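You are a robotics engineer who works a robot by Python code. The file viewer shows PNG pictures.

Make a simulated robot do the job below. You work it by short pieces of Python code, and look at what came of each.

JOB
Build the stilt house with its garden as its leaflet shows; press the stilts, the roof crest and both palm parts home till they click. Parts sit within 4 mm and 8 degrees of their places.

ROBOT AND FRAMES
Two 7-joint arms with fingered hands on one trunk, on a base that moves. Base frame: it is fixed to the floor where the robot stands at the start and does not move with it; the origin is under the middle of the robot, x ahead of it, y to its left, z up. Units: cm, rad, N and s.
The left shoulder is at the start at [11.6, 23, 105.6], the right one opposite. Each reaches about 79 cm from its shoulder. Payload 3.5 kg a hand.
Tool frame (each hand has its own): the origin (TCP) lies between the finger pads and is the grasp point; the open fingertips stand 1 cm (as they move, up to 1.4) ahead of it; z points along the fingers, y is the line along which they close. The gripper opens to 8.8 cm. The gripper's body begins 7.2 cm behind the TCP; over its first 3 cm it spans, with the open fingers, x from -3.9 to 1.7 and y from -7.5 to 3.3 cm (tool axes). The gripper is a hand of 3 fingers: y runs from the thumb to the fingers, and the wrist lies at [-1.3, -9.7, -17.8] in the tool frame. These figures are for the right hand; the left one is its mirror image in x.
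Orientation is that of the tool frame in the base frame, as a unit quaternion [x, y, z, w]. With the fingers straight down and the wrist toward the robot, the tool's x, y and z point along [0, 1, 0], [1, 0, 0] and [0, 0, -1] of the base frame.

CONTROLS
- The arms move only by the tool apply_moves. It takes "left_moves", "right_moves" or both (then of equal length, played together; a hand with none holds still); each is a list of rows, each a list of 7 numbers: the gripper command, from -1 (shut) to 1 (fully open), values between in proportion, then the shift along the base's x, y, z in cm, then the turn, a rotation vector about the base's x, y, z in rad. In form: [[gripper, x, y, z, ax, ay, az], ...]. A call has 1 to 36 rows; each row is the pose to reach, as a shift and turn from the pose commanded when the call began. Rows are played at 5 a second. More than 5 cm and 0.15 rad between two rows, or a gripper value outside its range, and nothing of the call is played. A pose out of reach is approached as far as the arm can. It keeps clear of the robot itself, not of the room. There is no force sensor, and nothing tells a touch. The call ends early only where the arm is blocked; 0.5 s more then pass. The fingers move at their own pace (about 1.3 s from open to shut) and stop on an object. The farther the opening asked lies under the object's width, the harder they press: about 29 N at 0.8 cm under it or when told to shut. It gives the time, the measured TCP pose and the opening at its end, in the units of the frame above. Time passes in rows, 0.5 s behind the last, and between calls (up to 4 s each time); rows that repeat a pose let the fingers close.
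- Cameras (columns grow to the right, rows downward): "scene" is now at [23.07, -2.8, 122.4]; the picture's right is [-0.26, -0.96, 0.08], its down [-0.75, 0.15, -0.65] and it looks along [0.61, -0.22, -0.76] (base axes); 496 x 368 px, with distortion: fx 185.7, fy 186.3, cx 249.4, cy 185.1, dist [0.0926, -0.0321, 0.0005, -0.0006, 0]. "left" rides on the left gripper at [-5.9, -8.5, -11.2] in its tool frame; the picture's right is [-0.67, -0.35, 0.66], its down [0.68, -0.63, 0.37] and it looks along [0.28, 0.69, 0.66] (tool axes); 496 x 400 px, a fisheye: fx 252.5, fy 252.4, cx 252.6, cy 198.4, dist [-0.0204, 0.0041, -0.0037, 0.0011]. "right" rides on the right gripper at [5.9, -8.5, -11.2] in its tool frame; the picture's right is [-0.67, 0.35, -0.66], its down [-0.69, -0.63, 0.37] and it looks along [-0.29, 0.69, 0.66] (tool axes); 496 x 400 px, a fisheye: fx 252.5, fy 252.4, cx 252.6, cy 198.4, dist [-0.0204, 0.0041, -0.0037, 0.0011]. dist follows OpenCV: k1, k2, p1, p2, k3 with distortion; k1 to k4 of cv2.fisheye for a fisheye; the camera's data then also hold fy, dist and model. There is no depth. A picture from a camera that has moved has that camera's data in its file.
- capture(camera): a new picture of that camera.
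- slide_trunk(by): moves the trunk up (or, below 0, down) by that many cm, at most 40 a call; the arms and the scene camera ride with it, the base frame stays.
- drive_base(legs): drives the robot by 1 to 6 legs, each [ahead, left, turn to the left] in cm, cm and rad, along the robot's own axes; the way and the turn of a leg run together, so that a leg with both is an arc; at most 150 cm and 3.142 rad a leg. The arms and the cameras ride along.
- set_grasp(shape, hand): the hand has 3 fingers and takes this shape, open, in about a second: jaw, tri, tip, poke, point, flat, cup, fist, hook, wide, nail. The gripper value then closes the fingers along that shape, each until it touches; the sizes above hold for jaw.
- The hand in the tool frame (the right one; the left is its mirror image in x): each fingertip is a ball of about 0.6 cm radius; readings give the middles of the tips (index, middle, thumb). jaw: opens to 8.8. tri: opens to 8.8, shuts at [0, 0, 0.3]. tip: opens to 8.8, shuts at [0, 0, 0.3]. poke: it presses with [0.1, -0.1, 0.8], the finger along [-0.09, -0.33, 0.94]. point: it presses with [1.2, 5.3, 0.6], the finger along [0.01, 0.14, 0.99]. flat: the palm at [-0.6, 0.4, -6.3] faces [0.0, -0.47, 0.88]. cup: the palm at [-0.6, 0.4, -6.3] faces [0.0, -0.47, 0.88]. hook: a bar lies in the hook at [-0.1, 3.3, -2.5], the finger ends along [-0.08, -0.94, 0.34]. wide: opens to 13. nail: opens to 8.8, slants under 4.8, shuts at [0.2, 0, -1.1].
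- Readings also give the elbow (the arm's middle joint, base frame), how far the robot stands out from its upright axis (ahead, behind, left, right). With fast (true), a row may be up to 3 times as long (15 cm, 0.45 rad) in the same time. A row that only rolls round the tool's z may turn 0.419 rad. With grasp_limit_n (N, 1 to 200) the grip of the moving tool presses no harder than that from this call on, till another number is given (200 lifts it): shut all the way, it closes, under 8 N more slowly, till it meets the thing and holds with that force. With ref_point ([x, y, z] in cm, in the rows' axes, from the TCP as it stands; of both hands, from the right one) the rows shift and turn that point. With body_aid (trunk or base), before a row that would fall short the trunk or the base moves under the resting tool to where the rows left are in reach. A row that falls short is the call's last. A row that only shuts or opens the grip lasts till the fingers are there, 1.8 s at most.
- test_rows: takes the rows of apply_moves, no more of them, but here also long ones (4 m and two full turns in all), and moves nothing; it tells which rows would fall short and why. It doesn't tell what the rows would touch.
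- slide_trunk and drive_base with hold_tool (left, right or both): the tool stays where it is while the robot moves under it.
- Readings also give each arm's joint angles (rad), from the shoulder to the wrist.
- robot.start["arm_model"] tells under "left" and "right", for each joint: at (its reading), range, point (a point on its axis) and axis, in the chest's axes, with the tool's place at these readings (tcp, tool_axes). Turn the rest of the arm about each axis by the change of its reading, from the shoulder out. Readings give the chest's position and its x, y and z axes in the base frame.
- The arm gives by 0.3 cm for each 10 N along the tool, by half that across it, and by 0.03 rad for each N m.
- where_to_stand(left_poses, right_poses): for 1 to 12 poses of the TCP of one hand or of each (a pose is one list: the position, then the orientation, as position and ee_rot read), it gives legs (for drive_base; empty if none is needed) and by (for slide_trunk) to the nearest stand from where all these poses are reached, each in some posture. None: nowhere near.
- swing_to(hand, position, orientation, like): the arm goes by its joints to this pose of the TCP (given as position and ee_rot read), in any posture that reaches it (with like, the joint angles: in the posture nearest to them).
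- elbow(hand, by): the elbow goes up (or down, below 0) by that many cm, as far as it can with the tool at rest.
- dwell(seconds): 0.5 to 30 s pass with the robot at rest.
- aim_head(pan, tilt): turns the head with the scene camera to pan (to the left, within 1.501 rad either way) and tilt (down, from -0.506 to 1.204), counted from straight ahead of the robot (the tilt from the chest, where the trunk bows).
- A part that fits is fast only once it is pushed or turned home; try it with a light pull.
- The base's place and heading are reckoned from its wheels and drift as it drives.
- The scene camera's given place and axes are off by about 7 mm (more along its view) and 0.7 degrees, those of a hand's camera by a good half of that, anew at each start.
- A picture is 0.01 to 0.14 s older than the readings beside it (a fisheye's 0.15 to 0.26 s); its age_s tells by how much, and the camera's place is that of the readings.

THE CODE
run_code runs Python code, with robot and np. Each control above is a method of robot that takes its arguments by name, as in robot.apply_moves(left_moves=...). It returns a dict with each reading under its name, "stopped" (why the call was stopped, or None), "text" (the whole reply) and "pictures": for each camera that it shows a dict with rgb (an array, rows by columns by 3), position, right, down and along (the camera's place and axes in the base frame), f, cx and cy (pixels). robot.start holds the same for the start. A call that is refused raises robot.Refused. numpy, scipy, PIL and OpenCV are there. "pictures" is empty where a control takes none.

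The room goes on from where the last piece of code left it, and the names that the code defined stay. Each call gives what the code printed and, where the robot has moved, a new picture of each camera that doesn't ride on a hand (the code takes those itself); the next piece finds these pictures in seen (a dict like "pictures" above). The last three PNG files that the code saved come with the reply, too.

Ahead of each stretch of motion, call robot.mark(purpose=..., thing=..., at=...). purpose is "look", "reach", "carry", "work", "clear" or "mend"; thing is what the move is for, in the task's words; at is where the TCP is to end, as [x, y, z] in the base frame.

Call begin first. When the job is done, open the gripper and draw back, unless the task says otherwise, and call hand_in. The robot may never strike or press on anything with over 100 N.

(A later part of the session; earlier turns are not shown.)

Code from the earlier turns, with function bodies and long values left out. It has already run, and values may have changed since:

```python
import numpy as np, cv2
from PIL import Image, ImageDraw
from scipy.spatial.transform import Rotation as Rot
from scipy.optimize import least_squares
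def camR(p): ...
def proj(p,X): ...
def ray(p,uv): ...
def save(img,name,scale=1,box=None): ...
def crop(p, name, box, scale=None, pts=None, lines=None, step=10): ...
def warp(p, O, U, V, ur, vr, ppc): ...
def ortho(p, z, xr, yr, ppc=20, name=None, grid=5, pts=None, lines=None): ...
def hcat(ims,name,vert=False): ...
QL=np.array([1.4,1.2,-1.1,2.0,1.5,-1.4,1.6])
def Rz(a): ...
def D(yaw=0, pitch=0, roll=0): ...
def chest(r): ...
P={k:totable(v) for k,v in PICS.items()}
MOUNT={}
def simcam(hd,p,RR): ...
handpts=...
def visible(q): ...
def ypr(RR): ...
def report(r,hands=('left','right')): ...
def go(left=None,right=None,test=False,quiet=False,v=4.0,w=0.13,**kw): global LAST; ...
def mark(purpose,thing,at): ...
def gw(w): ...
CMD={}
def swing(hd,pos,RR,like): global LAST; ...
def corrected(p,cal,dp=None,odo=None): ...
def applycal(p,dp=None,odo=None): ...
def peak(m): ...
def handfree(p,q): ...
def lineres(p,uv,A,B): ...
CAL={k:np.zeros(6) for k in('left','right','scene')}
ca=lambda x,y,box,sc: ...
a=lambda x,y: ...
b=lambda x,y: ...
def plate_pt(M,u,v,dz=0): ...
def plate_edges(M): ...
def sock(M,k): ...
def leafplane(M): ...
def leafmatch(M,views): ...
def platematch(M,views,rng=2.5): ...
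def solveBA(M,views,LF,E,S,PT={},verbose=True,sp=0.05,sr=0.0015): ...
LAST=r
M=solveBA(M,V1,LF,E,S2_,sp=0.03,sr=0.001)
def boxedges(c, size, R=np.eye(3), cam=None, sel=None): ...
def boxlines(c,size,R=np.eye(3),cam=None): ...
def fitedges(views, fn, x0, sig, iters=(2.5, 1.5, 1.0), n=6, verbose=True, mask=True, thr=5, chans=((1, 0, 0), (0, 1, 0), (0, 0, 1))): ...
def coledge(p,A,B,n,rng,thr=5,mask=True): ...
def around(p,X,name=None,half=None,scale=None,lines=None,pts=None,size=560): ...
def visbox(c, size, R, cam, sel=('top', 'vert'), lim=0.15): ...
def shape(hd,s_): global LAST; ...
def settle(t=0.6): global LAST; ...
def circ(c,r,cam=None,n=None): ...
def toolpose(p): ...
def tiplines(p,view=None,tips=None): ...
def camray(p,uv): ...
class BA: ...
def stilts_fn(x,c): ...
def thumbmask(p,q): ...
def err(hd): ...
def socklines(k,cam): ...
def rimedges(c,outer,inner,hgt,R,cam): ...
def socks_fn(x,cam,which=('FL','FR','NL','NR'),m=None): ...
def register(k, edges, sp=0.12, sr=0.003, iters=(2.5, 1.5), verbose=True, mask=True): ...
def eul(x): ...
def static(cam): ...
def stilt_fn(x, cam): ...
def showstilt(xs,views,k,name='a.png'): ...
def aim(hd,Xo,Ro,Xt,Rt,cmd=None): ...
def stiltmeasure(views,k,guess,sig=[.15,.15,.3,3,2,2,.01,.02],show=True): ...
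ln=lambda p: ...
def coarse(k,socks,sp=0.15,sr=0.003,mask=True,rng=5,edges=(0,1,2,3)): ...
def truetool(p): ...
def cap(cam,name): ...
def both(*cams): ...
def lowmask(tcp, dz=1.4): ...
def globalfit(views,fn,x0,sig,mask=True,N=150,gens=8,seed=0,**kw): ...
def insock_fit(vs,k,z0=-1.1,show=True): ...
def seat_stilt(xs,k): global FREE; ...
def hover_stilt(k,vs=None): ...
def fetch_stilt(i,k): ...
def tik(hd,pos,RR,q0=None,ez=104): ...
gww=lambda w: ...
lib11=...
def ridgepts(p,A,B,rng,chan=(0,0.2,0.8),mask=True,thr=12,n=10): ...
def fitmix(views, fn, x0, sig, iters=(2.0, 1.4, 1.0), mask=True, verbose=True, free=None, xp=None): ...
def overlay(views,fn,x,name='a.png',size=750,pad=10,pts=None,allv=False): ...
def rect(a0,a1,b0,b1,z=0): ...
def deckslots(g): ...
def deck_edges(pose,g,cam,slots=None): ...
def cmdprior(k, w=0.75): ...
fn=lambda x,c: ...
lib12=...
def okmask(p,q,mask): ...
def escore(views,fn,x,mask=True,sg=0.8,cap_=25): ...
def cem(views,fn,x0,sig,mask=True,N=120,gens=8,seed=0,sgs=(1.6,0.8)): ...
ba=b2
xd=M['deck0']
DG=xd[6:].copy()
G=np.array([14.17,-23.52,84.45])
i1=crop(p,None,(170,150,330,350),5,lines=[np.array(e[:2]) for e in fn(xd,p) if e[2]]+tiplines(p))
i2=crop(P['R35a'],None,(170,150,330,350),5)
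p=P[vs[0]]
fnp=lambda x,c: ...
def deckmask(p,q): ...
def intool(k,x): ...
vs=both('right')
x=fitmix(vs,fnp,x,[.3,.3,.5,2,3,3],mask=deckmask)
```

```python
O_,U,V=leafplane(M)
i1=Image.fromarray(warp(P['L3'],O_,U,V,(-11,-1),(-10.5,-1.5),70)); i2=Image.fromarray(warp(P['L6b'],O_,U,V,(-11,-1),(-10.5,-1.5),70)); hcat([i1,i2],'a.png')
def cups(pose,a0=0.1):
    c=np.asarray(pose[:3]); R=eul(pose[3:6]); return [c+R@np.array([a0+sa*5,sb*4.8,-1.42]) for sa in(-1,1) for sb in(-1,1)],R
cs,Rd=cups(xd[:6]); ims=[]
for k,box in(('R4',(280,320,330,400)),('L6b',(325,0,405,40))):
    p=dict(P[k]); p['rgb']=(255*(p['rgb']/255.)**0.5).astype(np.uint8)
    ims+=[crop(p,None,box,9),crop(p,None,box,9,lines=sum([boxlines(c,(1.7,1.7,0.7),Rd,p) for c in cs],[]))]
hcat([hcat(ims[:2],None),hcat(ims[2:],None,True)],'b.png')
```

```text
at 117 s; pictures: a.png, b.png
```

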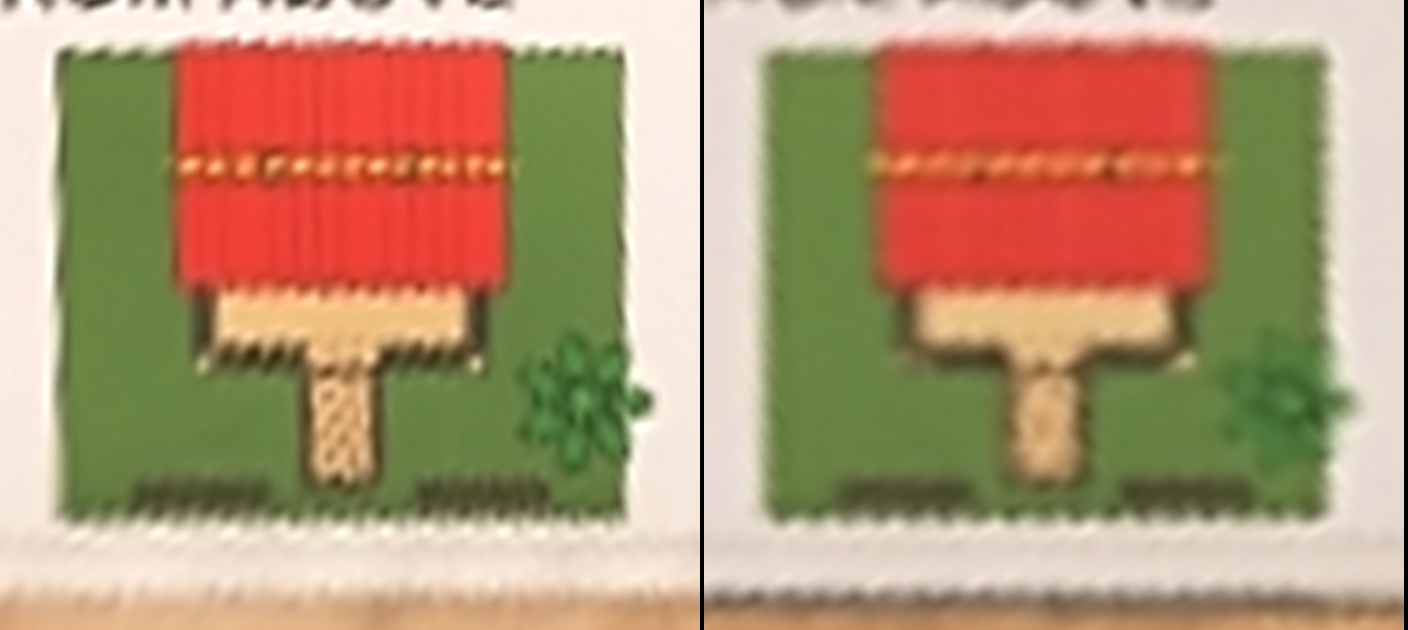

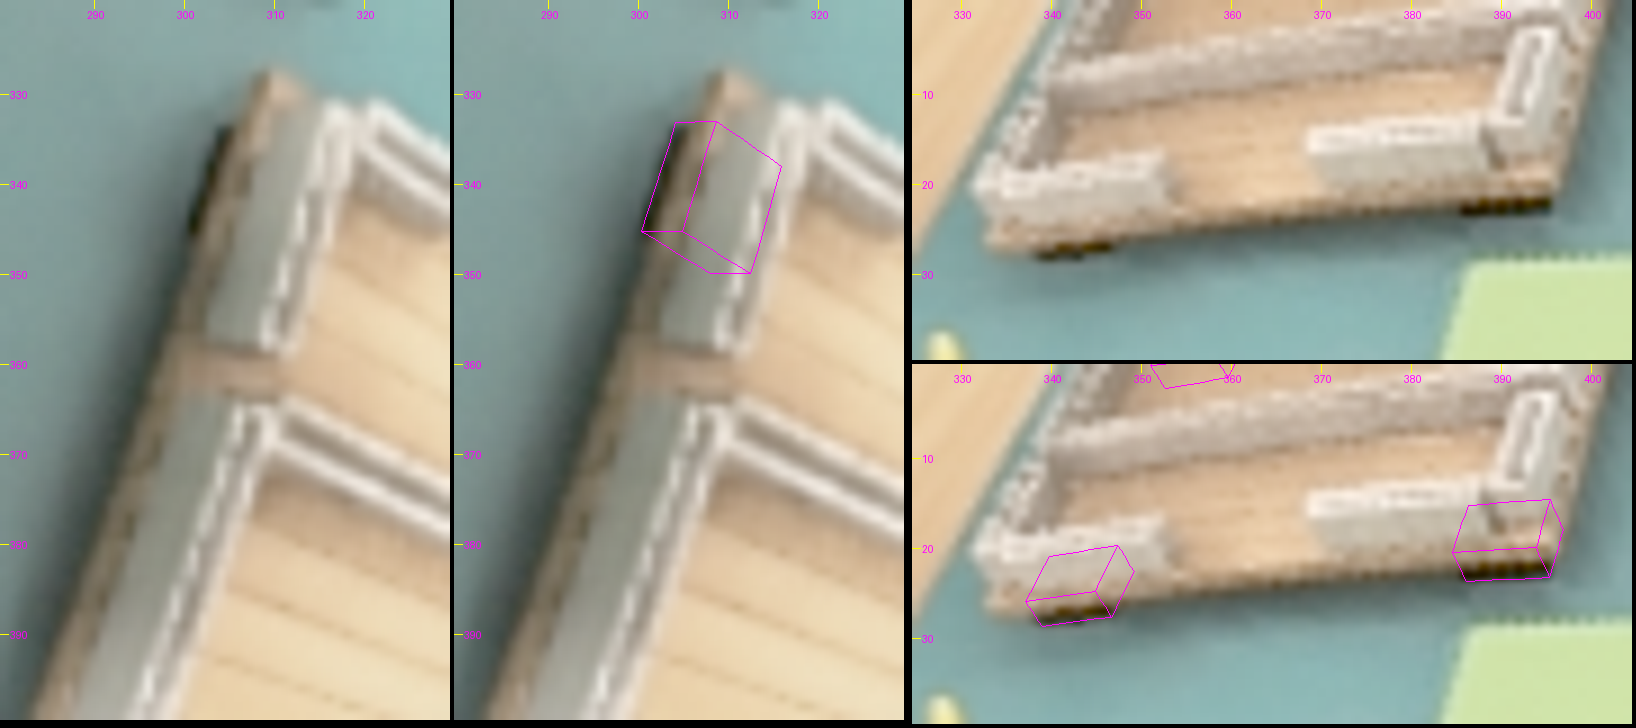

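```python
RP=Rz(M['pl'][2]); DT=plate_pt(M,2.9,0); DT[2]=91.1
pT,R_=aim('right',x[:3],eul(x[3:6]),DT,RP); print(pT,ypr(R_))
p0,R0_=CMD['right'][:2]
mid=lambda s:Rot.from_rotvec(Rot.from_matrix(R_@R0_.T).as_rotvec()*s).as_matrix()@R0_
W=[(p0+[0,0,2.5],None,None,1.25),(p0+[-0.5,1,6.0],mid(0.12),None,2),(p0+[-2,4,7.8],mid(0.28),None,2.5),(pT+[1,-2.5,3.0],mid(0.92),None,2.6),(pT+[0,0,2.4],R_,None,1.5),(pT+[0,0,1.25],None,None,0.6)]
go(right=W,test=True,w=0.1)
mark('carry','deck',pT)
go(right=W,w=0.1); settle(); report(LAST,['right'])
vs=both(); save(P[vs[0]]['rgb'],'r0.png',2); save(P[vs[1]]['rgb'],'l0.png',2)
```

```text
[ 3.7   0.14 91.3 ] [0.67 0.34 0.45]
22 rows: every row is in reach
right fingertips at the last pose, as now bent (base frame): [[76.9, -25.2, 92.4], [77.0, -26.6, 92.3], [68.1, -27.0, 92.2]]
right at [ 3.75  0.25 92.45] ypr [0.27 0.18 0.31] w 8.17 | err [ 0.05  0.11 -0.1 ] [-0.14  0.16 -0.39] 
   q [ 1.92  0.67 -1.68  1.96  1.46 -1.51  2.3 ] elbow [ -8.01 -27.95 121.18] tips [[0.55, 4.87, 0.32], [-0.88, 4.79, 0.4], [0.04, -4.04, 0.27]]
t 122.3 stopped None chest [-42.74   0.76 112.82]
right at [ 3.66  0.23 92.55] ypr [0.76 0.1  0.24] w 8.2 | err [-0.04  0.09  0.  ] [-0.22  0.24  0.09] 
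   q [ 1.92  0.67 -1.68  1.96  1.45 -1.51  2.29] elbow [ -8.01 -27.95 121.18] tips [[0.55, 4.87, 0.32], [-0.88, 4.79, 0.4], [-0.08, -4.07, 0.2]]
t 122.9 stopped None chest [-42.73   0.76 112.82]
pictures ['R40', 'L40']
at 123 s; pictures: scene, r0.png, l0.png
```

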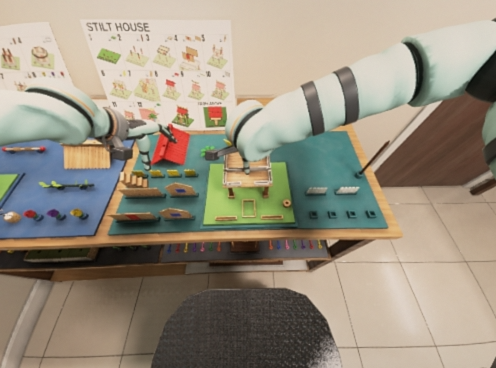

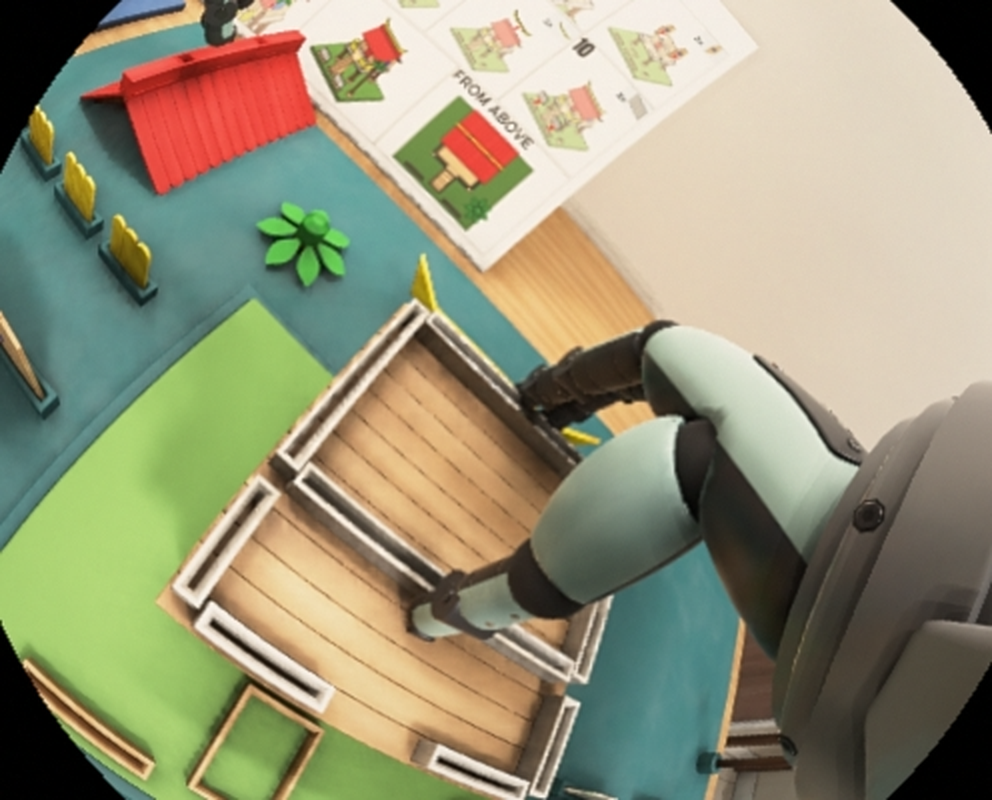

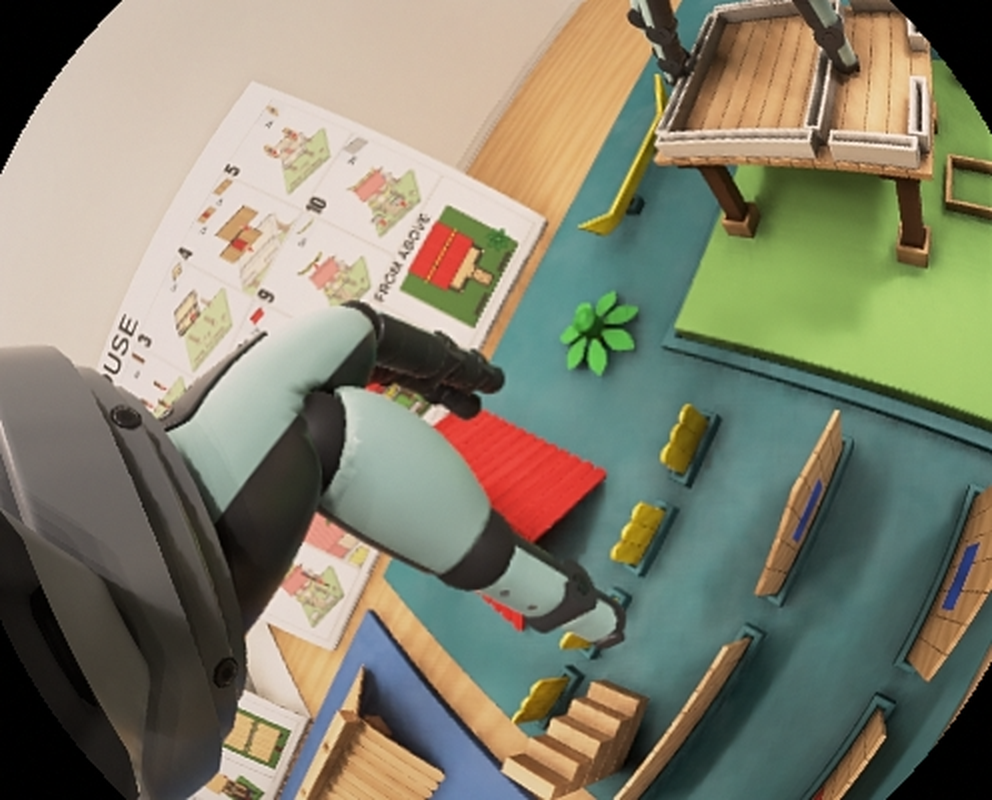

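```python
for k in('R6','R7','R21','R23','R31','L6b','L7','R3b'):
    if k not in ba.views: FREE=['NR']; register(k,lambda c:[(A,B,True) for A,B in plate_edges(M)]+socks_fn(M['sz'],c,['NR']),verbose=False)
hcat([ortho(P[k],84.55,(-12,-2),(-10,10),38,grid=1) for k in('R31','R3b')],'a.png',True)
```

```text
at 123 s; pictures: a.png
```

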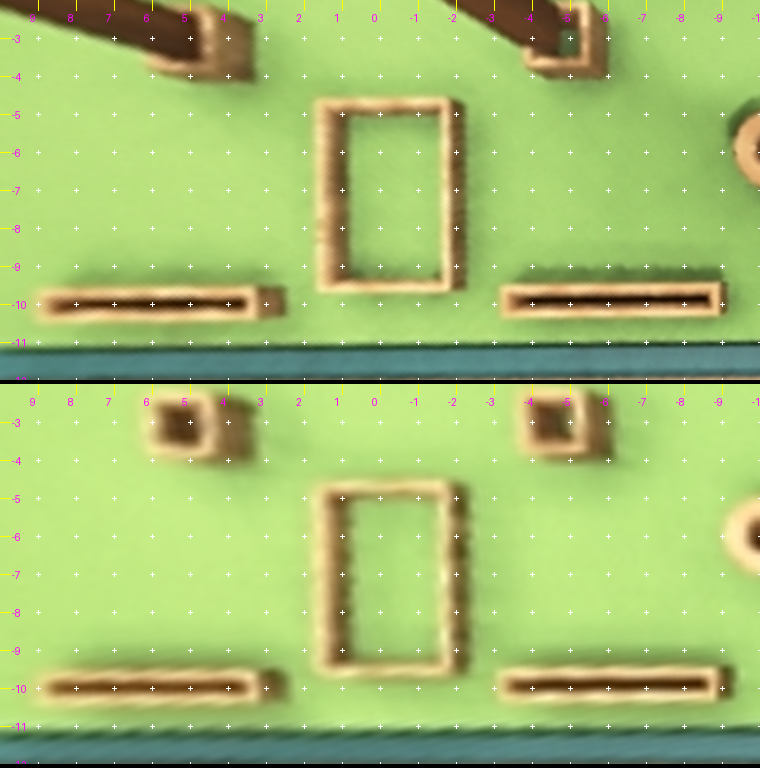

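```python
lib13=r'''
def garden_edges(g,cam,which=('st','fL','fR')):
    # rim centre lines in the plate frame: stair frame u0,u1,half width,height ; fence slots u,half gap,v0,v1,height
    su0,su1,sv,sh,fu,fh,f0,f1,fz=g; out=[]
    for n,r_ in(('st',(su0,su1,-sv,sv,sh)),('fL',(fu-fh,fu+fh,f0,f1,fz)),('fR',(fu-fh,fu+fh,-f1,-f0,fz))):
        for A,B in rect(*r_): out.append((plate_pt(M,*A),plate_pt(M,*B),n in which,'w'))
    return out
def leafobs(k,refs=('L6b','R3b','L3','L4')):
    out=[]
    for ob in leafmatch(M,[k]+list(refs)):
        d=dict(ob)
        if k not in d or len(d)<2: continue
        O_,U,V=leafplane(M); N=np.cross(U,V); X=[];W=[]
        for kk,uv in ob:
            if kk==k: continue
            r_=ray(P[kk],uv); t=((O_-P[kk]['position'])@N)/(r_@N); X.append(P[kk]['position']+r_*t); W.append(1/t**2)
        out.append((np.average(X,0,W),d[k]))
    return out
def findline(p,e,rng,mask):
    kind=e[3] if len(e)>3 else 'e'
    if kind=='r': return ridgepts(p,e[0],e[1],rng,mask=mask)
    if kind=='w': return ridgepts(p,e[0],e[1],rng,chan=(0.8,0,0.2),mask=mask)
    return coledge(p,e[0],e[1],5,rng,6,mask)
def reg2(k,edges,mask=True,leaf=False,sp=0.09,sr=0.002,verbose=True,search=True,dp0=None):
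    p=P[k]; d0=cmdprior(k) if dp0 is None else np.array(dp0,float); dp=d0.copy(); sg=np.array([sp]*3+[sr]*3); applycal(p,dp)
    ed=[e for e in edges(p) if len(e)<3 or e[2]]
    if search:
        sh=cem([k],lambda x,c:[(e[0]-x,e[1]-x)+tuple(e[2:]) for e in ed],np.zeros(3),[sp*1.5]*3,mask=mask,N=60,gens=6); dp[:3]+=sh; applycal(p,dp)
    LO_=leafobs(k) if leaf else []
    for rng in(1.6,1.1):
        obs=[(e,findline(p,e,rng,mask)) for e in ed]; obs=[(e,uv) for e,uv in obs if len(uv)]
        A=np.concatenate([np.repeat([e[0]],len(uv),0) for e,uv in obs]);B=np.concatenate([np.repeat([e[1]],len(uv),0) for e,uv in obs]);C=np.concatenate([camray(p,uv) for e,uv in obs])
        def res(d):
            c=corrected(p,CAL[p['cam']],d); n=np.cross(A-c['position'],B-c['position']); n/=np.linalg.norm(n,axis=1,keepdims=True)
            return np.concatenate([((C@camR(c).T)*n).sum(1)*p['f']]+[proj(c,X)-uv for X,uv in LO_])
        def f(d):
            z=res(d)/0.5; return np.concatenate([np.sign(z)*np.sqrt(np.log1p(z*z)+1e-14),(d-d0)/sg])
        dp=least_squares(f,dp,x_scale=sg).x; applycal(p,dp)
    M['d'+k]=dp
    if verbose: print('reg',k,'true-cmd',truetool(p)[0]-p['cmd'][0],'rot',dp[3:]*1000,len(C),len(LO_),'med %.2f'%np.median(abs(res(dp))))
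'''
exec(lib13); open('lib13.py','w').write(lib13)
lib11=lib11.replace("uv=ridgepts(C[k],e[0],e[1],rng,mask=mask) if len(e)>3 and e[3]=='r' else coledge(C[k],e[0],e[1],5,rng,6,mask)","uv=findline(C[k],e,rng,mask)"); exec(lib11); open('lib11.py','w').write(lib11)
lib12=lib12.replace("(gaussian_filter(w,sg*0.8)-gaussian_filter(w,sg*2.5)).astype(np.float32))","(gaussian_filter(w,sg*0.8)-gaussian_filter(w,sg*2.5)).astype(np.float32),(gaussian_filter(f@[.8,0,.2],sg*0.8)-gaussian_filter(f@[.8,0,.2],sg*2.5)).astype(np.float32))").replace("key='_g%g'%sg","key='_gg%g'%sg").replace("gx,gy,rd=","gx,gy,rd,rw=").replace("        tot+=(val*L","        val=np.where(np.array([len(e)>3 and e[3]=='w' for e in es])[:,None],np.clip(rw,-20,50)/8,val)\n        tot+=(val*L"); exec(lib12); open('lib12.py','w').write(lib12)
GG=fitmix(['R31','R3b','R21','R6','L6b','R4'],garden_edges,[-8.35,-3.6,1.55,0.6,-8.8,0.3,3.35,8.85,0.7],[.2,.2,.2,.2,.2,.1,.2,.2,.2])
def stiltlines(cam,ks): return sum([visbox(sock(M,k)+[0,0,3.0],(.955,.955,2.8),RP,cam,('vert',)) for k in ks],[])
def sockout(cam,ks): return sum([visbox(sock(M,k),(M['sz'][0],)*2+(1.25,),RP,cam,('vert','top')) for k in ks],[])
pe=plate_edges(M); seg=lambda e,a,b:(e[0]+(e[1]-e[0])*a,e[0]+(e[1]-e[0])*b,True)
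stR=lambda c:[seg(pe[3],0,1),seg(pe[0],0,0.25)]+garden_edges(GG,c,('st','fL'))
stL=lambda c:[seg(pe[3],0,1),seg(pe[0],0,0.3)]+garden_edges(GG,c,('st',))+sockout(c,['FL','NL'])
reg2('R40',stR,leaf=True); reg2('L40',stL,leaf=True)
x=cem(['R40'],fnp,list(DT+[0,0,1.25])+[0.45,0,0],[.2,.2,.2,1,1.5,1.5],mask=deckmask,N=100)
x=fitmix(['R40','L40'],fnp,x,[.3,.3,.5,2,3,3],mask=deckmask); intool('R40',x); print('deck - target',x[:3]-DT)
overlay(['R40','L40'],lambda x,c:fnp(x,c)+stiltlines(c,['FL','NL'])+(stR(c)[2:] if c['cam']=='right' else []),x)
```

```text
[-8.42, -3.55, 1.643, 0.765, -8.784, 0.318, 3.267, 8.721, 0.99] 
  +- [0.01, 0.01, 0.0, 0.01, 0.0, 0.0, 0.01, 0.01, 0.01] 
   {'R31': (87, 0.11), 'R3b': (67, 0.1), 'R21': (89, 0.17), 'R6': (59, 0.09), 'L6b': (15, 0.18), 'R4': (51, 0.1)} {}
reg R40 true-cmd [ 0.06  0.14 -0.04] rot [ 1.19  0.02 -0.62] 65 7 med 0.11
reg L40 true-cmd [-0.19  0.27 -0.11] rot [ 0.14  0.02 -1.  ] 69 8 med 0.15
[1.889, 0.069, 92.297, 0.57, 0.417, -1.376] 
  +- [0.0, 0.0, 0.01, 0.04, 0.07, 0.05] 
   {'R40': (140, 0.17), 'L40': (121, 0.14)} {}
R40 tips in deck frame [array([ 6.74,  0.76, -0.02]), array([ 6.66, -0.67, -0.15]), array([-2.2 ,  0.08, -0.03])]
deck - target [0.13 0.18 1.2 ]
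at 123 s; pictures: a.png
```

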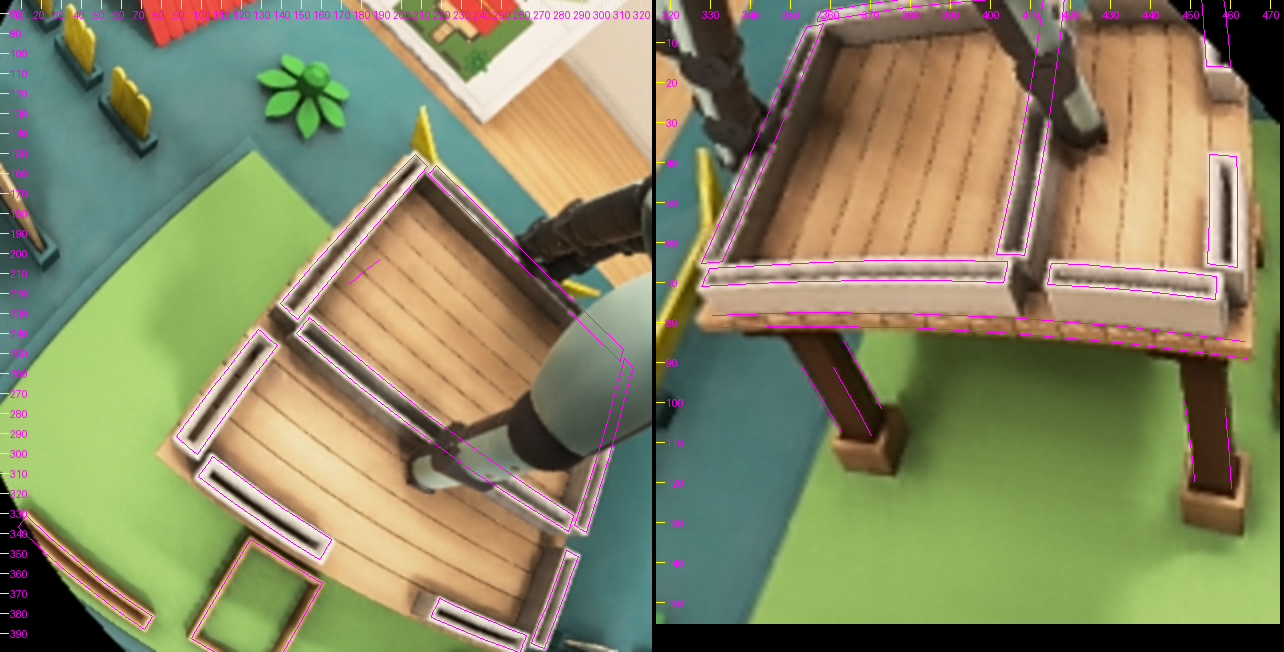

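```python
cs,Rd=cups(x,0.11); p=dict(P['L40']); p['rgb']=(255*(p['rgb']/255.)**0.55).astype(np.uint8)
ln=sum([boxlines(c,(1.7,1.7,0.62),Rd,p) for c in cs],[])
hcat([hcat([crop(p,None,b_,16),crop(p,None,b_,16,lines=ln)],None,True) for b_ in((325,72,370,95),(430,76,475,99))],'a.png')
```

```text
at 123 s; pictures: a.png
```

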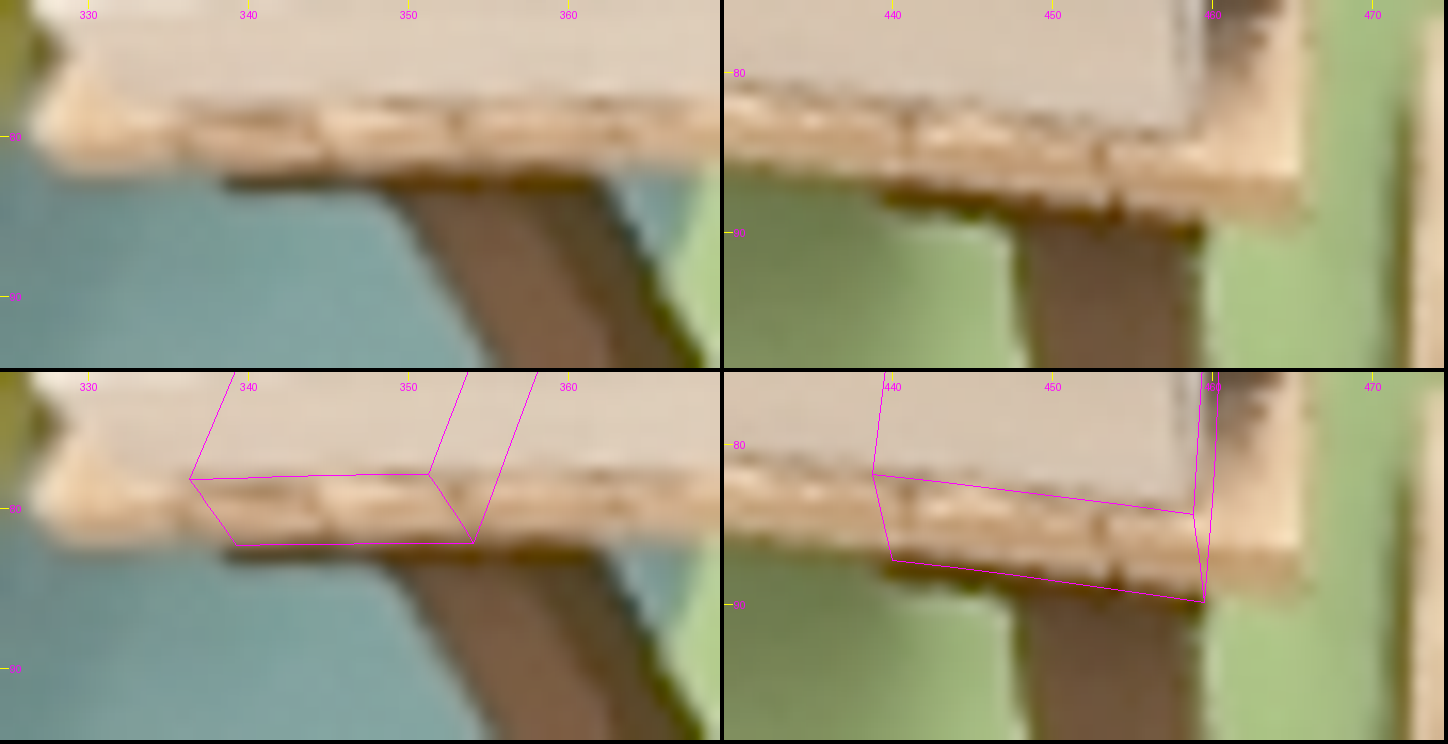

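```python
DT=plate_pt(M,3.01-0.13,0); DT[2]=91.1
pT,R_=aim('right',x[:3],eul(x[3:6]),DT,RP)
mark('carry','deck',pT)
go(right=[(pT+[0,0,1.0],R_,None,0.5,3),(pT+[0,0,0.0],None,None,0.25)]); settle(0.5)
vs=both(); reg2(vs[0],stR,leaf=True); reg2(vs[1],stL,leaf=True)
x=cem(vs[:1],fnp,list(DT+[0,0,0.2])+[0.45,0,0],[.15,.15,.3,1,1.5,1.5],mask=deckmask,N=100)
x=fitmix(vs,fnp,x,[.3,.3,.5,2,3,3],mask=deckmask); intool(vs[0],x); print('deck - target',x[:3]-DT)
overlay(vs,lambda x,c:fnp(x,c)+stiltlines(c,['FL','NL']),x)
```

```text
right at [ 3.51  0.18 91.43] ypr [0.27 0.59 1.59] w 8.2 | err [-0.03  0.23  0.07] [-0.24  0.17 -0.27] 
   q [ 1.88  0.68 -1.69  1.97  1.4  -1.5   2.33] elbow [ -8.08 -28.38 120.13] tips [[0.55, 4.87, 0.32], [-0.88, 4.79, 0.4], [-0.08, -4.07, 0.2]]
t 124.7 stopped None chest [-42.73   0.61 112.75]
pictures ['R41', 'L41']
reg R41 true-cmd [ 0.06  0.11 -0.01] rot [ 1.   -0.5   0.18] 62 5 med 0.16
reg L41 true-cmd [-0.2   0.28 -0.1 ] rot [ 0.06  0.11 -1.07] 69 8 med 0.11
[1.742, -0.139, 91.14, 0.241, 0.067, -0.13] 
  +- [0.0, 0.0, 0.01, 0.04, 0.07, 0.05] 
   {'R41': (142, 0.19), 'L41': (148, 0.19)} {}
R41 tips in deck frame [array([ 6.74,  0.75, -0.02]), array([ 6.66, -0.67, -0.15]), array([-2.2 ,  0.11, -0.03])]
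deck - target [ 0.01 -0.03  0.04]
at 125 s; pictures: scene, a.png
```

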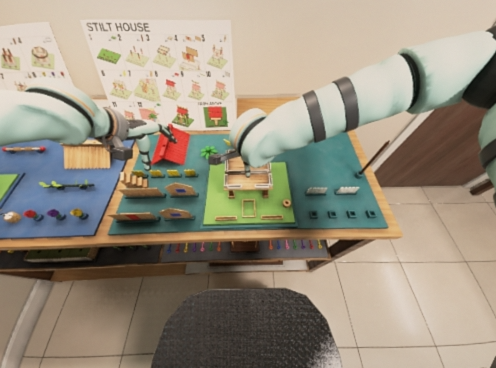

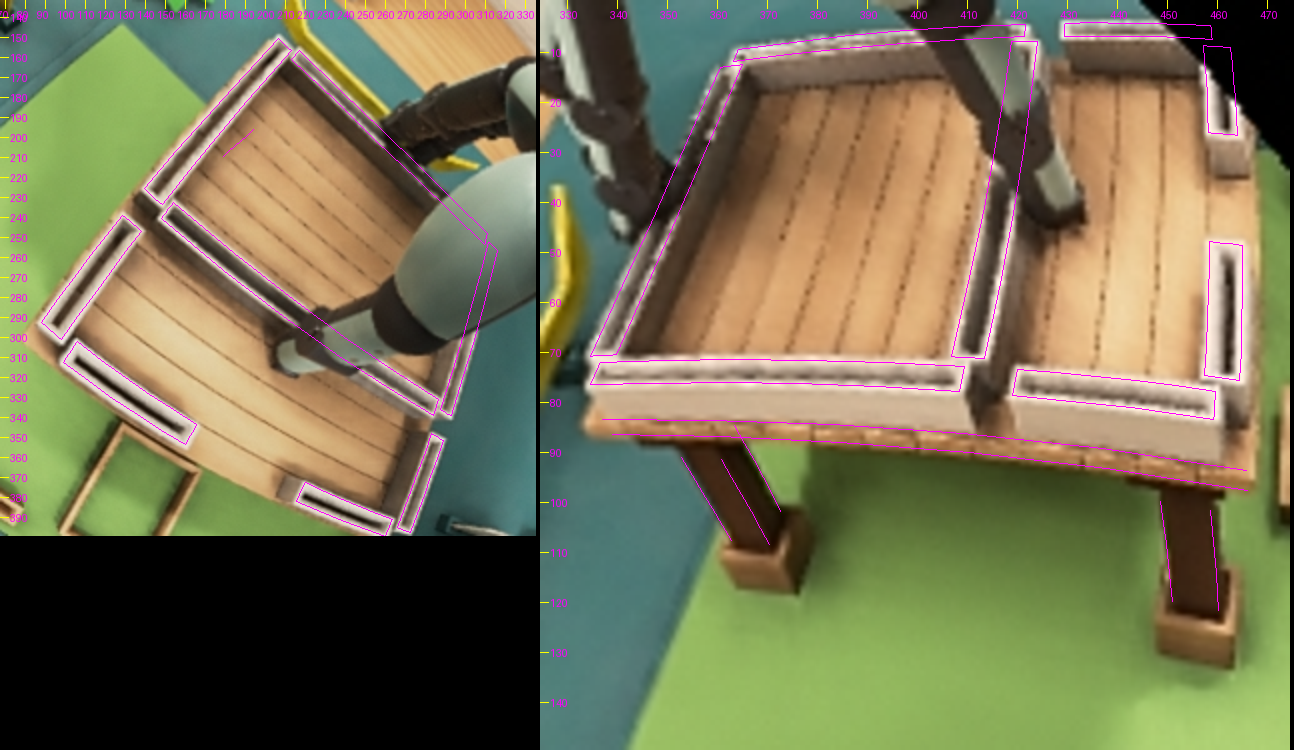

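```python
DK=x.copy()
cp,cR=chest(LAST)
def hpts(hd):
    a=handpts.copy()
    if hd=='right': a[:,0]*=-1
    return a
def vis(hd,q):
    q=q.copy()
    if hd=='right': q[...,0]=505-q[...,0]
    return visible(q)
def observer(hd,T,cam,spread,ok,n=5000,yr=(0,80),pr=(-10,40),rr=(-30,30),q0=None,ez=112):
    out=[]; rg=np.random.default_rng(1)
    for i in range(n):
        yw,pt,rl=rg.uniform(*yr),rg.uniform(*pr),rg.uniform(*rr); RR=D(yw,pt,rl)
        c=np.array(cam)+rg.uniform(-1,1,3)*spread; p=c-RR@MOUNT[hd][0]
        if not ok(hpts(hd)@RR.T+p): continue
        q=proj(simcam(hd,p,RR),T); v=vis(hd,q).mean()
        out.append((-v*1000+abs(pt)+abs(rl)+0.3*abs(yw)+3*np.linalg.norm(c-cam),yw,pt,rl,p,v,c))
    out.sort(key=lambda a:a[0])
    for o in out[:4]:
        print('vis',o[5],'cam',o[6]); tik(hd,o[4],D(*o[1:4]),q0,ez)
T=np.array([[a,b,z] for a in(-4.5,2,8.5) for b in(-6,0,6) for z in(90,95)]+[[-5,-5,85],[7,-5,85],[-9,-6,85]])
observer('right',T,(2,-20,105),2.5,lambda h:h[:,1].max()<-11.5 and h[:,2].min()>92)
hcat([around(P[k],[[-10,15,83],[-10,36,83],[8,15,83],[8,36,83]],half=hf,size=760) for k,hf in(('L5',125),('L6b',125))],'a.png')
hcat([ortho(P[k],86,(-13,10),(12,38),28,grid=1) for k in('L0','L5')],'b.png')
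```

```text
vis 0.9523809523809523 cam [ -0.14 -20.48 107.4 ]
right [  7.97 -19.08  94.54] [38.99 -5.79  9.35] [ 1.25  1.21 -0.98  1.76  1.95 -1.22  0.5 ] 0.0 0.00 elbow [-17.5 -45.8 112. ] reach 41.9
vis 0.9047619047619048 cam [  0.21 -22.47 106.97]
right [  8.86 -18.55  95.02] [59.86 -3.45  2.07] [ 1.29  1.17 -0.99  1.68  2.08 -1.26  0.04] 0.0 0.00 elbow [-16.33 -44.74 112.  ] reach 43.6
vis 0.8571428571428571 cam [  1.02 -22.1  105.88]
right [ 10.43 -18.07  94.57] [42.38  6.01 12.42] [ 1.24  1.23 -1.05  1.69  2.04 -0.91  0.17] 0.0 0.00 elbow [-17.95 -46.18 111.99] reach 43.2
vis 0.8571428571428571 cam [  3.28 -22.03 107.14]
right [ 10.39 -17.9   94.28] [36.58 -1.19 23.6 ] [ 1.29  1.19 -1.09  1.57  2.23 -1.04  0.27] 0.0 0.00 elbow [-16.67 -45.06 111.99] reach 45.7
at 125 s; pictures: a.png, b.png
```

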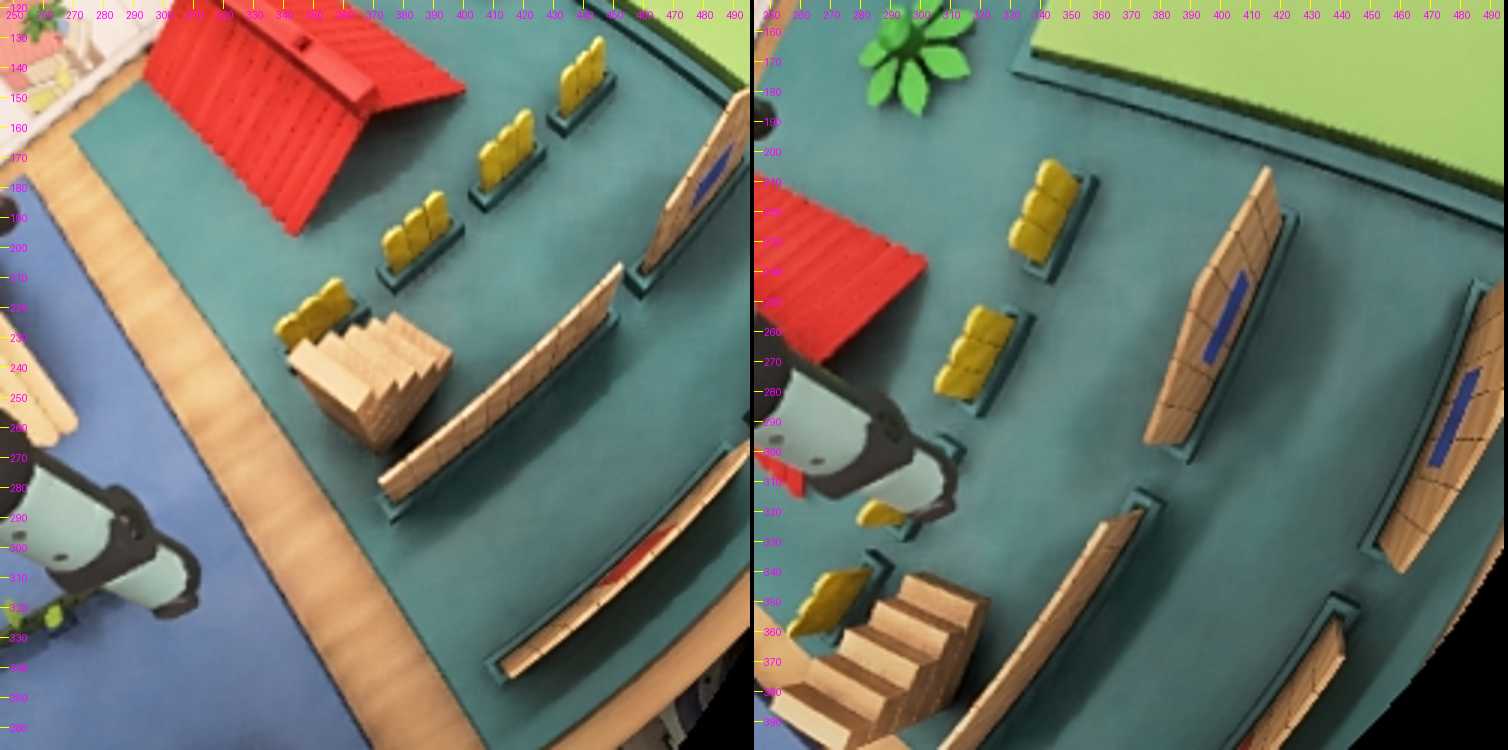

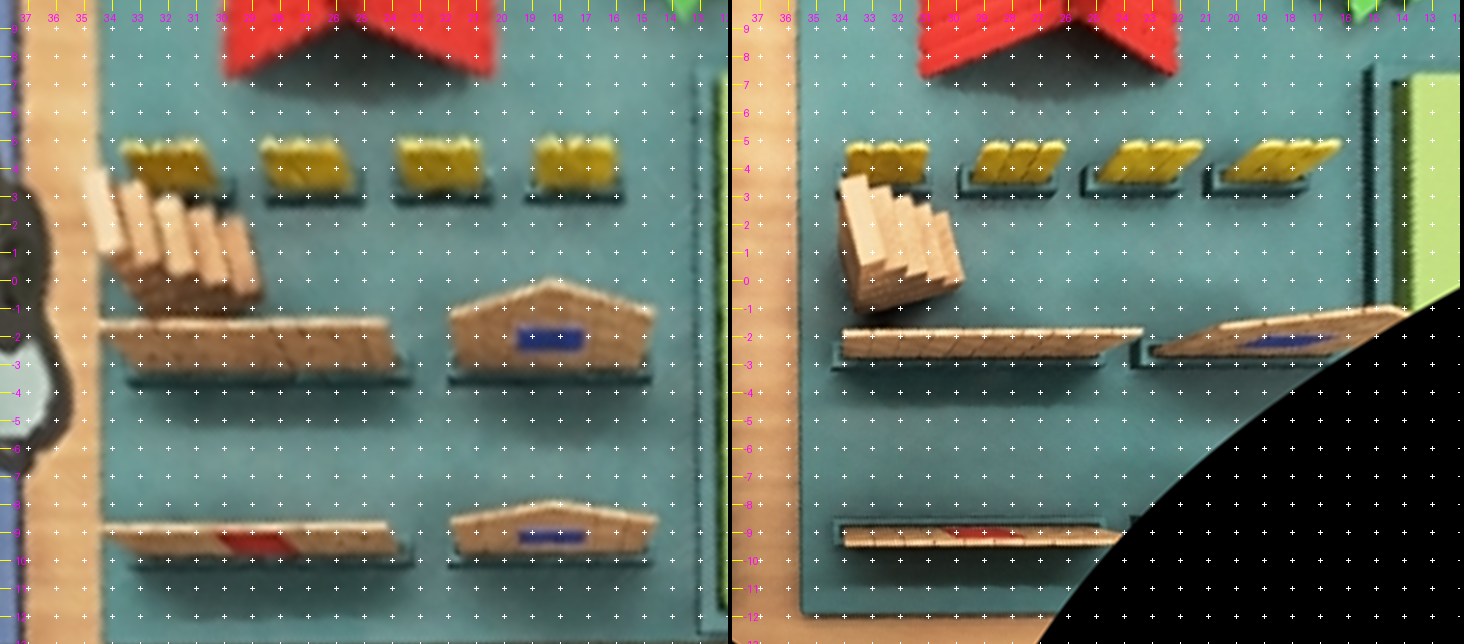

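```python
p0=CMD['right'][0].copy()
mark('carry','deck',p0-[0,0,0.15]); go(right=[(p0-[0,0,0.15],None,None)],quiet=True)
mark('clear','deck',(9.3,-19,95.5))
go(right=[(None,None,gww(10.2))],quiet=True)
go(right=[(p0+[0,0,2.5],None,None,1.3),(p0+[1,-3,4.5],D(8,0,3),gww(8),3),((9.3,-19,95.5),D(45,-2,12),gww(5),4)])
def wall_edges(x,cam,prof,th,sel=None):
    # x: middle of the foot, yaw and tilts; prof: outline (b,z), counter-clockwise from the foot; plate in the b-z plane
    c=np.asarray(x[:3]); R=eul(x[3:6]); d=(cam['position']-c)@R; out=[]; n=len(prof); sgn=1 if d[0]>0 else -1
    for i in range(n):
        a,b=np.array(prof[i]),np.array(prof[(i+1)%n]); t=b-a; nr=np.array([t[1],-t[0]])/np.linalg.norm(t); m=(a+b)/2
        dd=d-np.array([0,m[0],m[1]]); dd/=np.linalg.norm(dd); s_=dd[1:]@nr; fc=abs(dd[0]); ok=sel is None or i in sel
        for sd in(1,-1):
            A=c+R@np.array([sd*th/2,a[0],a[1]]);B=c+R@np.array([sd*th/2,b[0],b[1]])
            use=(fc>0.08 or s_>0.2) and not(0<s_<0.12) if sd==sgn else s_>0.12
            out.append((A,B,bool(use and ok),'e'))
    return out
wprof=lambda L,H:[(-L/2,0),(L/2,0),(L/2,H),(-L/2,H)]
gprof=lambda L,H,Hp:[(-L/2,0),(L/2,0),(L/2,H),(0,Hp),(-L/2,H)]
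ZM=82.7
WALL={}
for nme,u in(('door',-9.3),('back',-2.4)):
    f_=lambda x,c:wall_edges([x[0],x[1],ZM,x[2],x[3],0],c,wprof(x[4],x[5]),x[6],(1,2,3))
    vv=['L0','L5','L6b','R0']
    x=cem(vv,f_,[u,28.7,0,0,10,4.3,0.35],[.2,.3,1,1,.2,.3,0],N=150); x=fitmix(vv,f_,x,[.3,.3,2,2,.3,.3,.1]); WALL[nme]=x
overlay(['L5','L6b'],lambda x,c:sum([wall_edges([x[0],x[1],ZM,x[2],x[3],0],c,wprof(x[4],x[5]),x[6],(1,2,3)) for x in WALL.values()],[]),None)
cp,cR=chest(LAST)
for rl in(0,-15,-25):
    tik('left',(-9.3,28.7,86.5),D(0,0,rl),QL,112); tik('left',(0.3,0,94),D(0,0,rl),QL,112); tik('left',(-9.3,18.3,87.5),D(0,0,rl),QL,112)
```

```text
right at [  9.26 -18.84  95.45] ypr [45.21 -2.27 11.97] w 5.03 | err [-0.04  0.16 -0.05] [-0.21  0.17  0.21] 
   q [ 1.53  1.28 -1.36  1.69  2.21 -0.97  0.15] elbow [-16.95 -45.59 117.36] tips [[0.53, 3.09, 0.36], [-0.91, 3.06, 0.37], [-0.04, -3.22, 0.23]]
t 131.0 stopped None chest [-42.65   0.53 112.77]
[-9.312, 28.814, 0.586, 1.032, 9.989, 4.882, 0.235] 
  +- [0.05, 0.03, 0.13, 0.55, 0.07, 0.03, 0.01] 
   {'L0': (24, 0.17), 'L5': (16, 0.18), 'L6b': (13, 0.35), 'R0': (39, 0.34)} {}
[-2.068, 28.954, 0.348, -1.399, 10.037, 4.628, 0.202] 
  +- [0.03, 0.03, 0.12, 0.45, 0.05, 0.04, 0.01] 
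   {'L0': (23, 0.17), 'L5': (28, 0.09), 'L6b': (20, 0.17), 'R0': (35, 0.35)} {}
left [-9.3 28.7 86.5] [ 0. -0.  0.] [ 0.08  1.13 -0.09  2.5   1.27 -1.7   1.39] 0.6 0.10 elbow [-36.26  51.76  98.8 ] reach 23.9
left [ 0.3  0.  94. ] [ 0. -0.  0.] [ 1.58  0.61 -1.27  2.04  1.57 -2.07  2.42] 0.0 0.00 elbow [ -7.03  29.9  112.01] reach 35.6
left [-9.3 18.3 87.5] [ 0. -0.  0.] [ 0.46  0.56 -0.39  2.5   1.66 -2.85  2.12] 1.0 0.14 elbow [-26.49  38.27  87.79] reach 23.9
left [-9.3 28.7 86.5] [  0.  -0. -15.] [-0.13  1.6  -0.13  2.5   0.94 -0.91  1.56] 0.0 0.00 elbow [-37.28  54.92 112.  ] reach 24.2
left [ 0.3  0.  94. ] [  0.  -0. -15.] [ 1.53  0.76 -1.29  2.15  1.33 -1.71  2.38] 0.0 0.00 elbow [ -8.32  34.52 112.  ] reach 33.0
left [-9.3 18.3 87.5] [  0.  -0. -15.] [ 0.24  0.47 -0.09  2.5   1.43 -2.29  1.53] 0.9 0.14 elbow [-32.77  37.52  85.33] reach 23.9
left [-9.3 28.7 86.5] [  0.  -0. -25.] [-0.32  1.57  0.01  2.42  1.   -0.64  1.39] 0.0 0.00 elbow [-39.42  54.95 111.99] reach 26.2
left [ 0.3  0.  94. ] [  0.  -0. -25.] [ 1.5   0.86 -1.32  2.21  1.15 -1.46  2.4 ] 0.0 0.00 elbow [ -9.49  37.29 111.99] reach 31.7
left [-9.3 18.3 87.5] [  0.  -0. -25.] [ 0.12  0.85 -0.14  2.5   1.27 -1.56  1.42] 0.6 0.10 elbow [-35.84  46.79  91.64] reach 23.9
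at 131 s; pictures: scene, a.png
```

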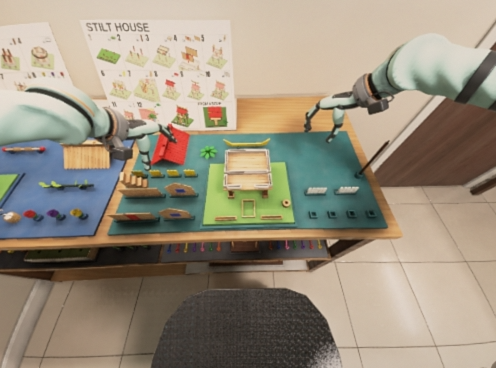

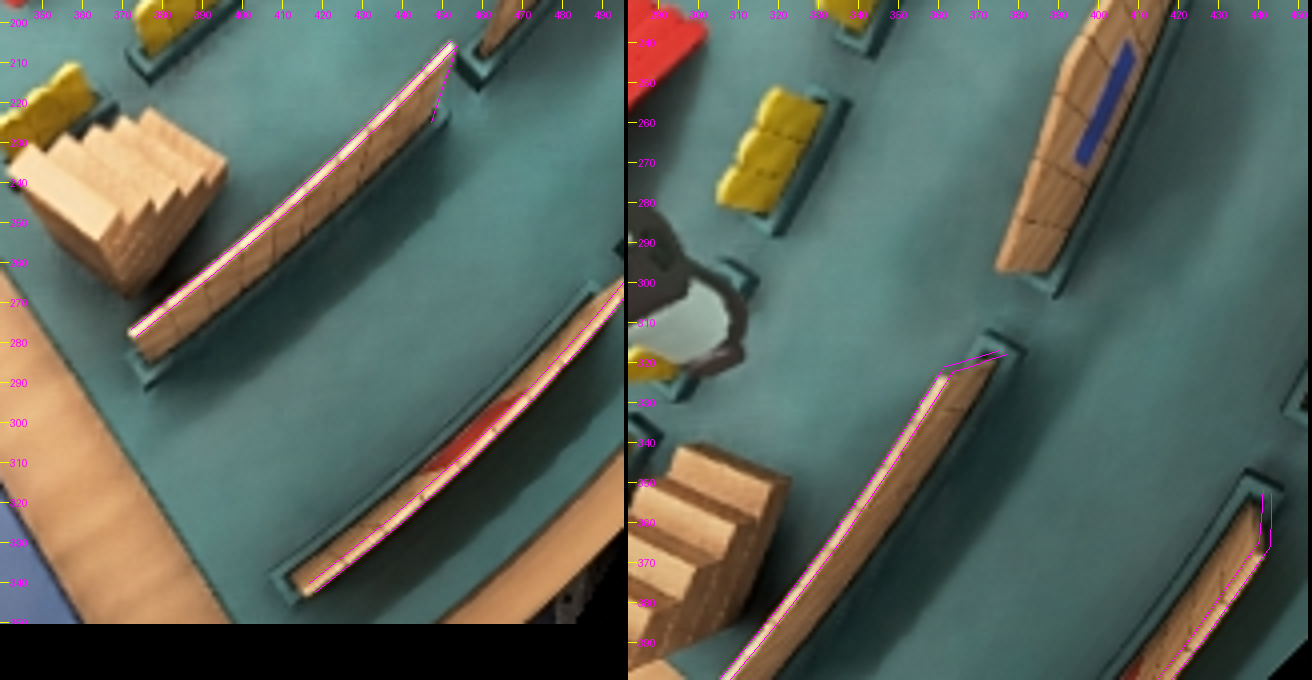

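```python
mark('reach','door wall',CMD['left'][0])
r=robot.slide_trunk(by=7,hold_tool='both'); LAST=r; report(r); settle(0.6); report(LAST)
cp,cR=chest(LAST)
for rl in(0,-10):
    tik('left',(-9.3,28.7,86.5),D(0,0,rl),QL,115); tik('left',(0.3,0,94),D(0,0,rl),QL,115); tik('left',(-9.3,18.3,87.5),D(0,0,rl),QL,115); tik('left',(4,-5.8,96),D(-90,0,rl),QL,115)
vs=both(); save(P[vs[0]]['rgb'],'r0.png',2)
```

```text
left at [ 4.11 21.69 94.34] ypr [-24.92   0.09  -0.07] w 8.76 | err [-0.09  0.19 -0.16] [-0.1  -0.06  0.08] 
   q [ 1.39  1.31 -1.56  2.03  1.17 -0.81  1.13] elbow [-20.61  47.81 123.4 ] tips [[-0.49, 4.91, 0.15], [0.91, 5.04, 0.31], [-0.06, -5.01, 0.04]]
right at [  9.36 -18.96  95.46] ypr [45.1  -2.28 11.97] w 5.04 | err [ 0.06  0.04 -0.04] [-0.23  0.18  0.1 ] 
   q [ 1.35  1.12 -1.42  1.52  2.18 -0.85 -0.02] elbow [-17.39 -43.89 120.84] tips [[0.53, 3.09, 0.36], [-0.91, 3.06, 0.37], [-0.04, -3.22, 0.23]]
t 132.8 stopped None chest [-45.08   0.54 119.82]
left at [ 4.23 21.75 94.52] ypr [-24.92   0.09  -0.07] w 8.76 | err [0.03 0.25 0.02] [-0.1  -0.06  0.08] 
   q [ 1.39  1.31 -1.56  2.03  1.17 -0.81  1.13] elbow [-20.54  47.91 123.62] tips [[-0.49, 4.91, 0.15], [0.91, 5.04, 0.31], [-0.06, -5.01, 0.04]]
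right at [  9.23 -18.91  95.48] ypr [45.1  -2.28 11.97] w 5.04 | err [-0.07  0.09 -0.02] [-0.23  0.18  0.1 ] 
   q [ 1.36  1.12 -1.42  1.52  2.18 -0.85 -0.02] elbow [-17.39 -43.89 120.84] tips [[0.53, 3.09, 0.36], [-0.91, 3.06, 0.37], [-0.04, -3.22, 0.23]]
t 133.4 stopped None chest [-45.12   0.53 119.82]
left [-9.3 28.7 86.5] [ 0. -0.  0.] [ 0.52  1.44 -1.04  2.39  0.68 -1.25  1.79] 0.0 0.00 elbow [-31.86  53.31 115.01] reach 26.9
left [ 0.3  0.  94. ] [ 0. -0.  0.] [ 1.39  0.54 -1.37  1.9   1.3  -1.87  2.28] 0.0 0.00 elbow [-10.16  29.81 115.  ] reach 38.8
left [-9.3 18.3 87.5] [ 0. -0.  0.] [ 1.11  1.13 -1.59  2.43  0.83 -1.65  2.29] 0.0 0.00 elbow [-19.69  46.6  114.99] reach 25.9
left [ 4.  -5.8 96. ] [-90.  -0.   0.] [ 1.39  0.49 -1.2   1.35  2.01 -1.15 -0.25] 0.0 0.00 elbow [ -9.9   28.25 114.98] reach 49.5
left [-9.3 28.7 86.5] [  0.  -0. -10.] [ 0.3   1.47 -0.82  2.34  0.66 -0.96  1.68] 0.0 0.00 elbow [-35.03  54.06 115.01] reach 28.1
left [ 0.3  0.  94. ] [  0.  -0. -10.] [ 1.35  0.64 -1.38  1.97  1.16 -1.65  2.27] 0.0 0.00 elbow [-10.89  32.79 115.  ] reach 37.2
left [-9.3 18.3 87.5] [  0.  -0. -10.] [ 0.99  1.24 -1.5   2.43  0.66 -1.36  2.21] 0.0 0.00 elbow [-23.03  49.19 114.99] reach 25.8
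left [ 4.  -5.8 96. ] [-90.  -0. -10.] [ 1.41  0.42 -1.19  1.15  2.25 -1.29 -0.3 ] 0.0 0.00 elbow [ -9.7   26.18 114.98] reach 52.3
pictures ['R42', 'L42']
at 133 s; pictures: scene, r0.png
```

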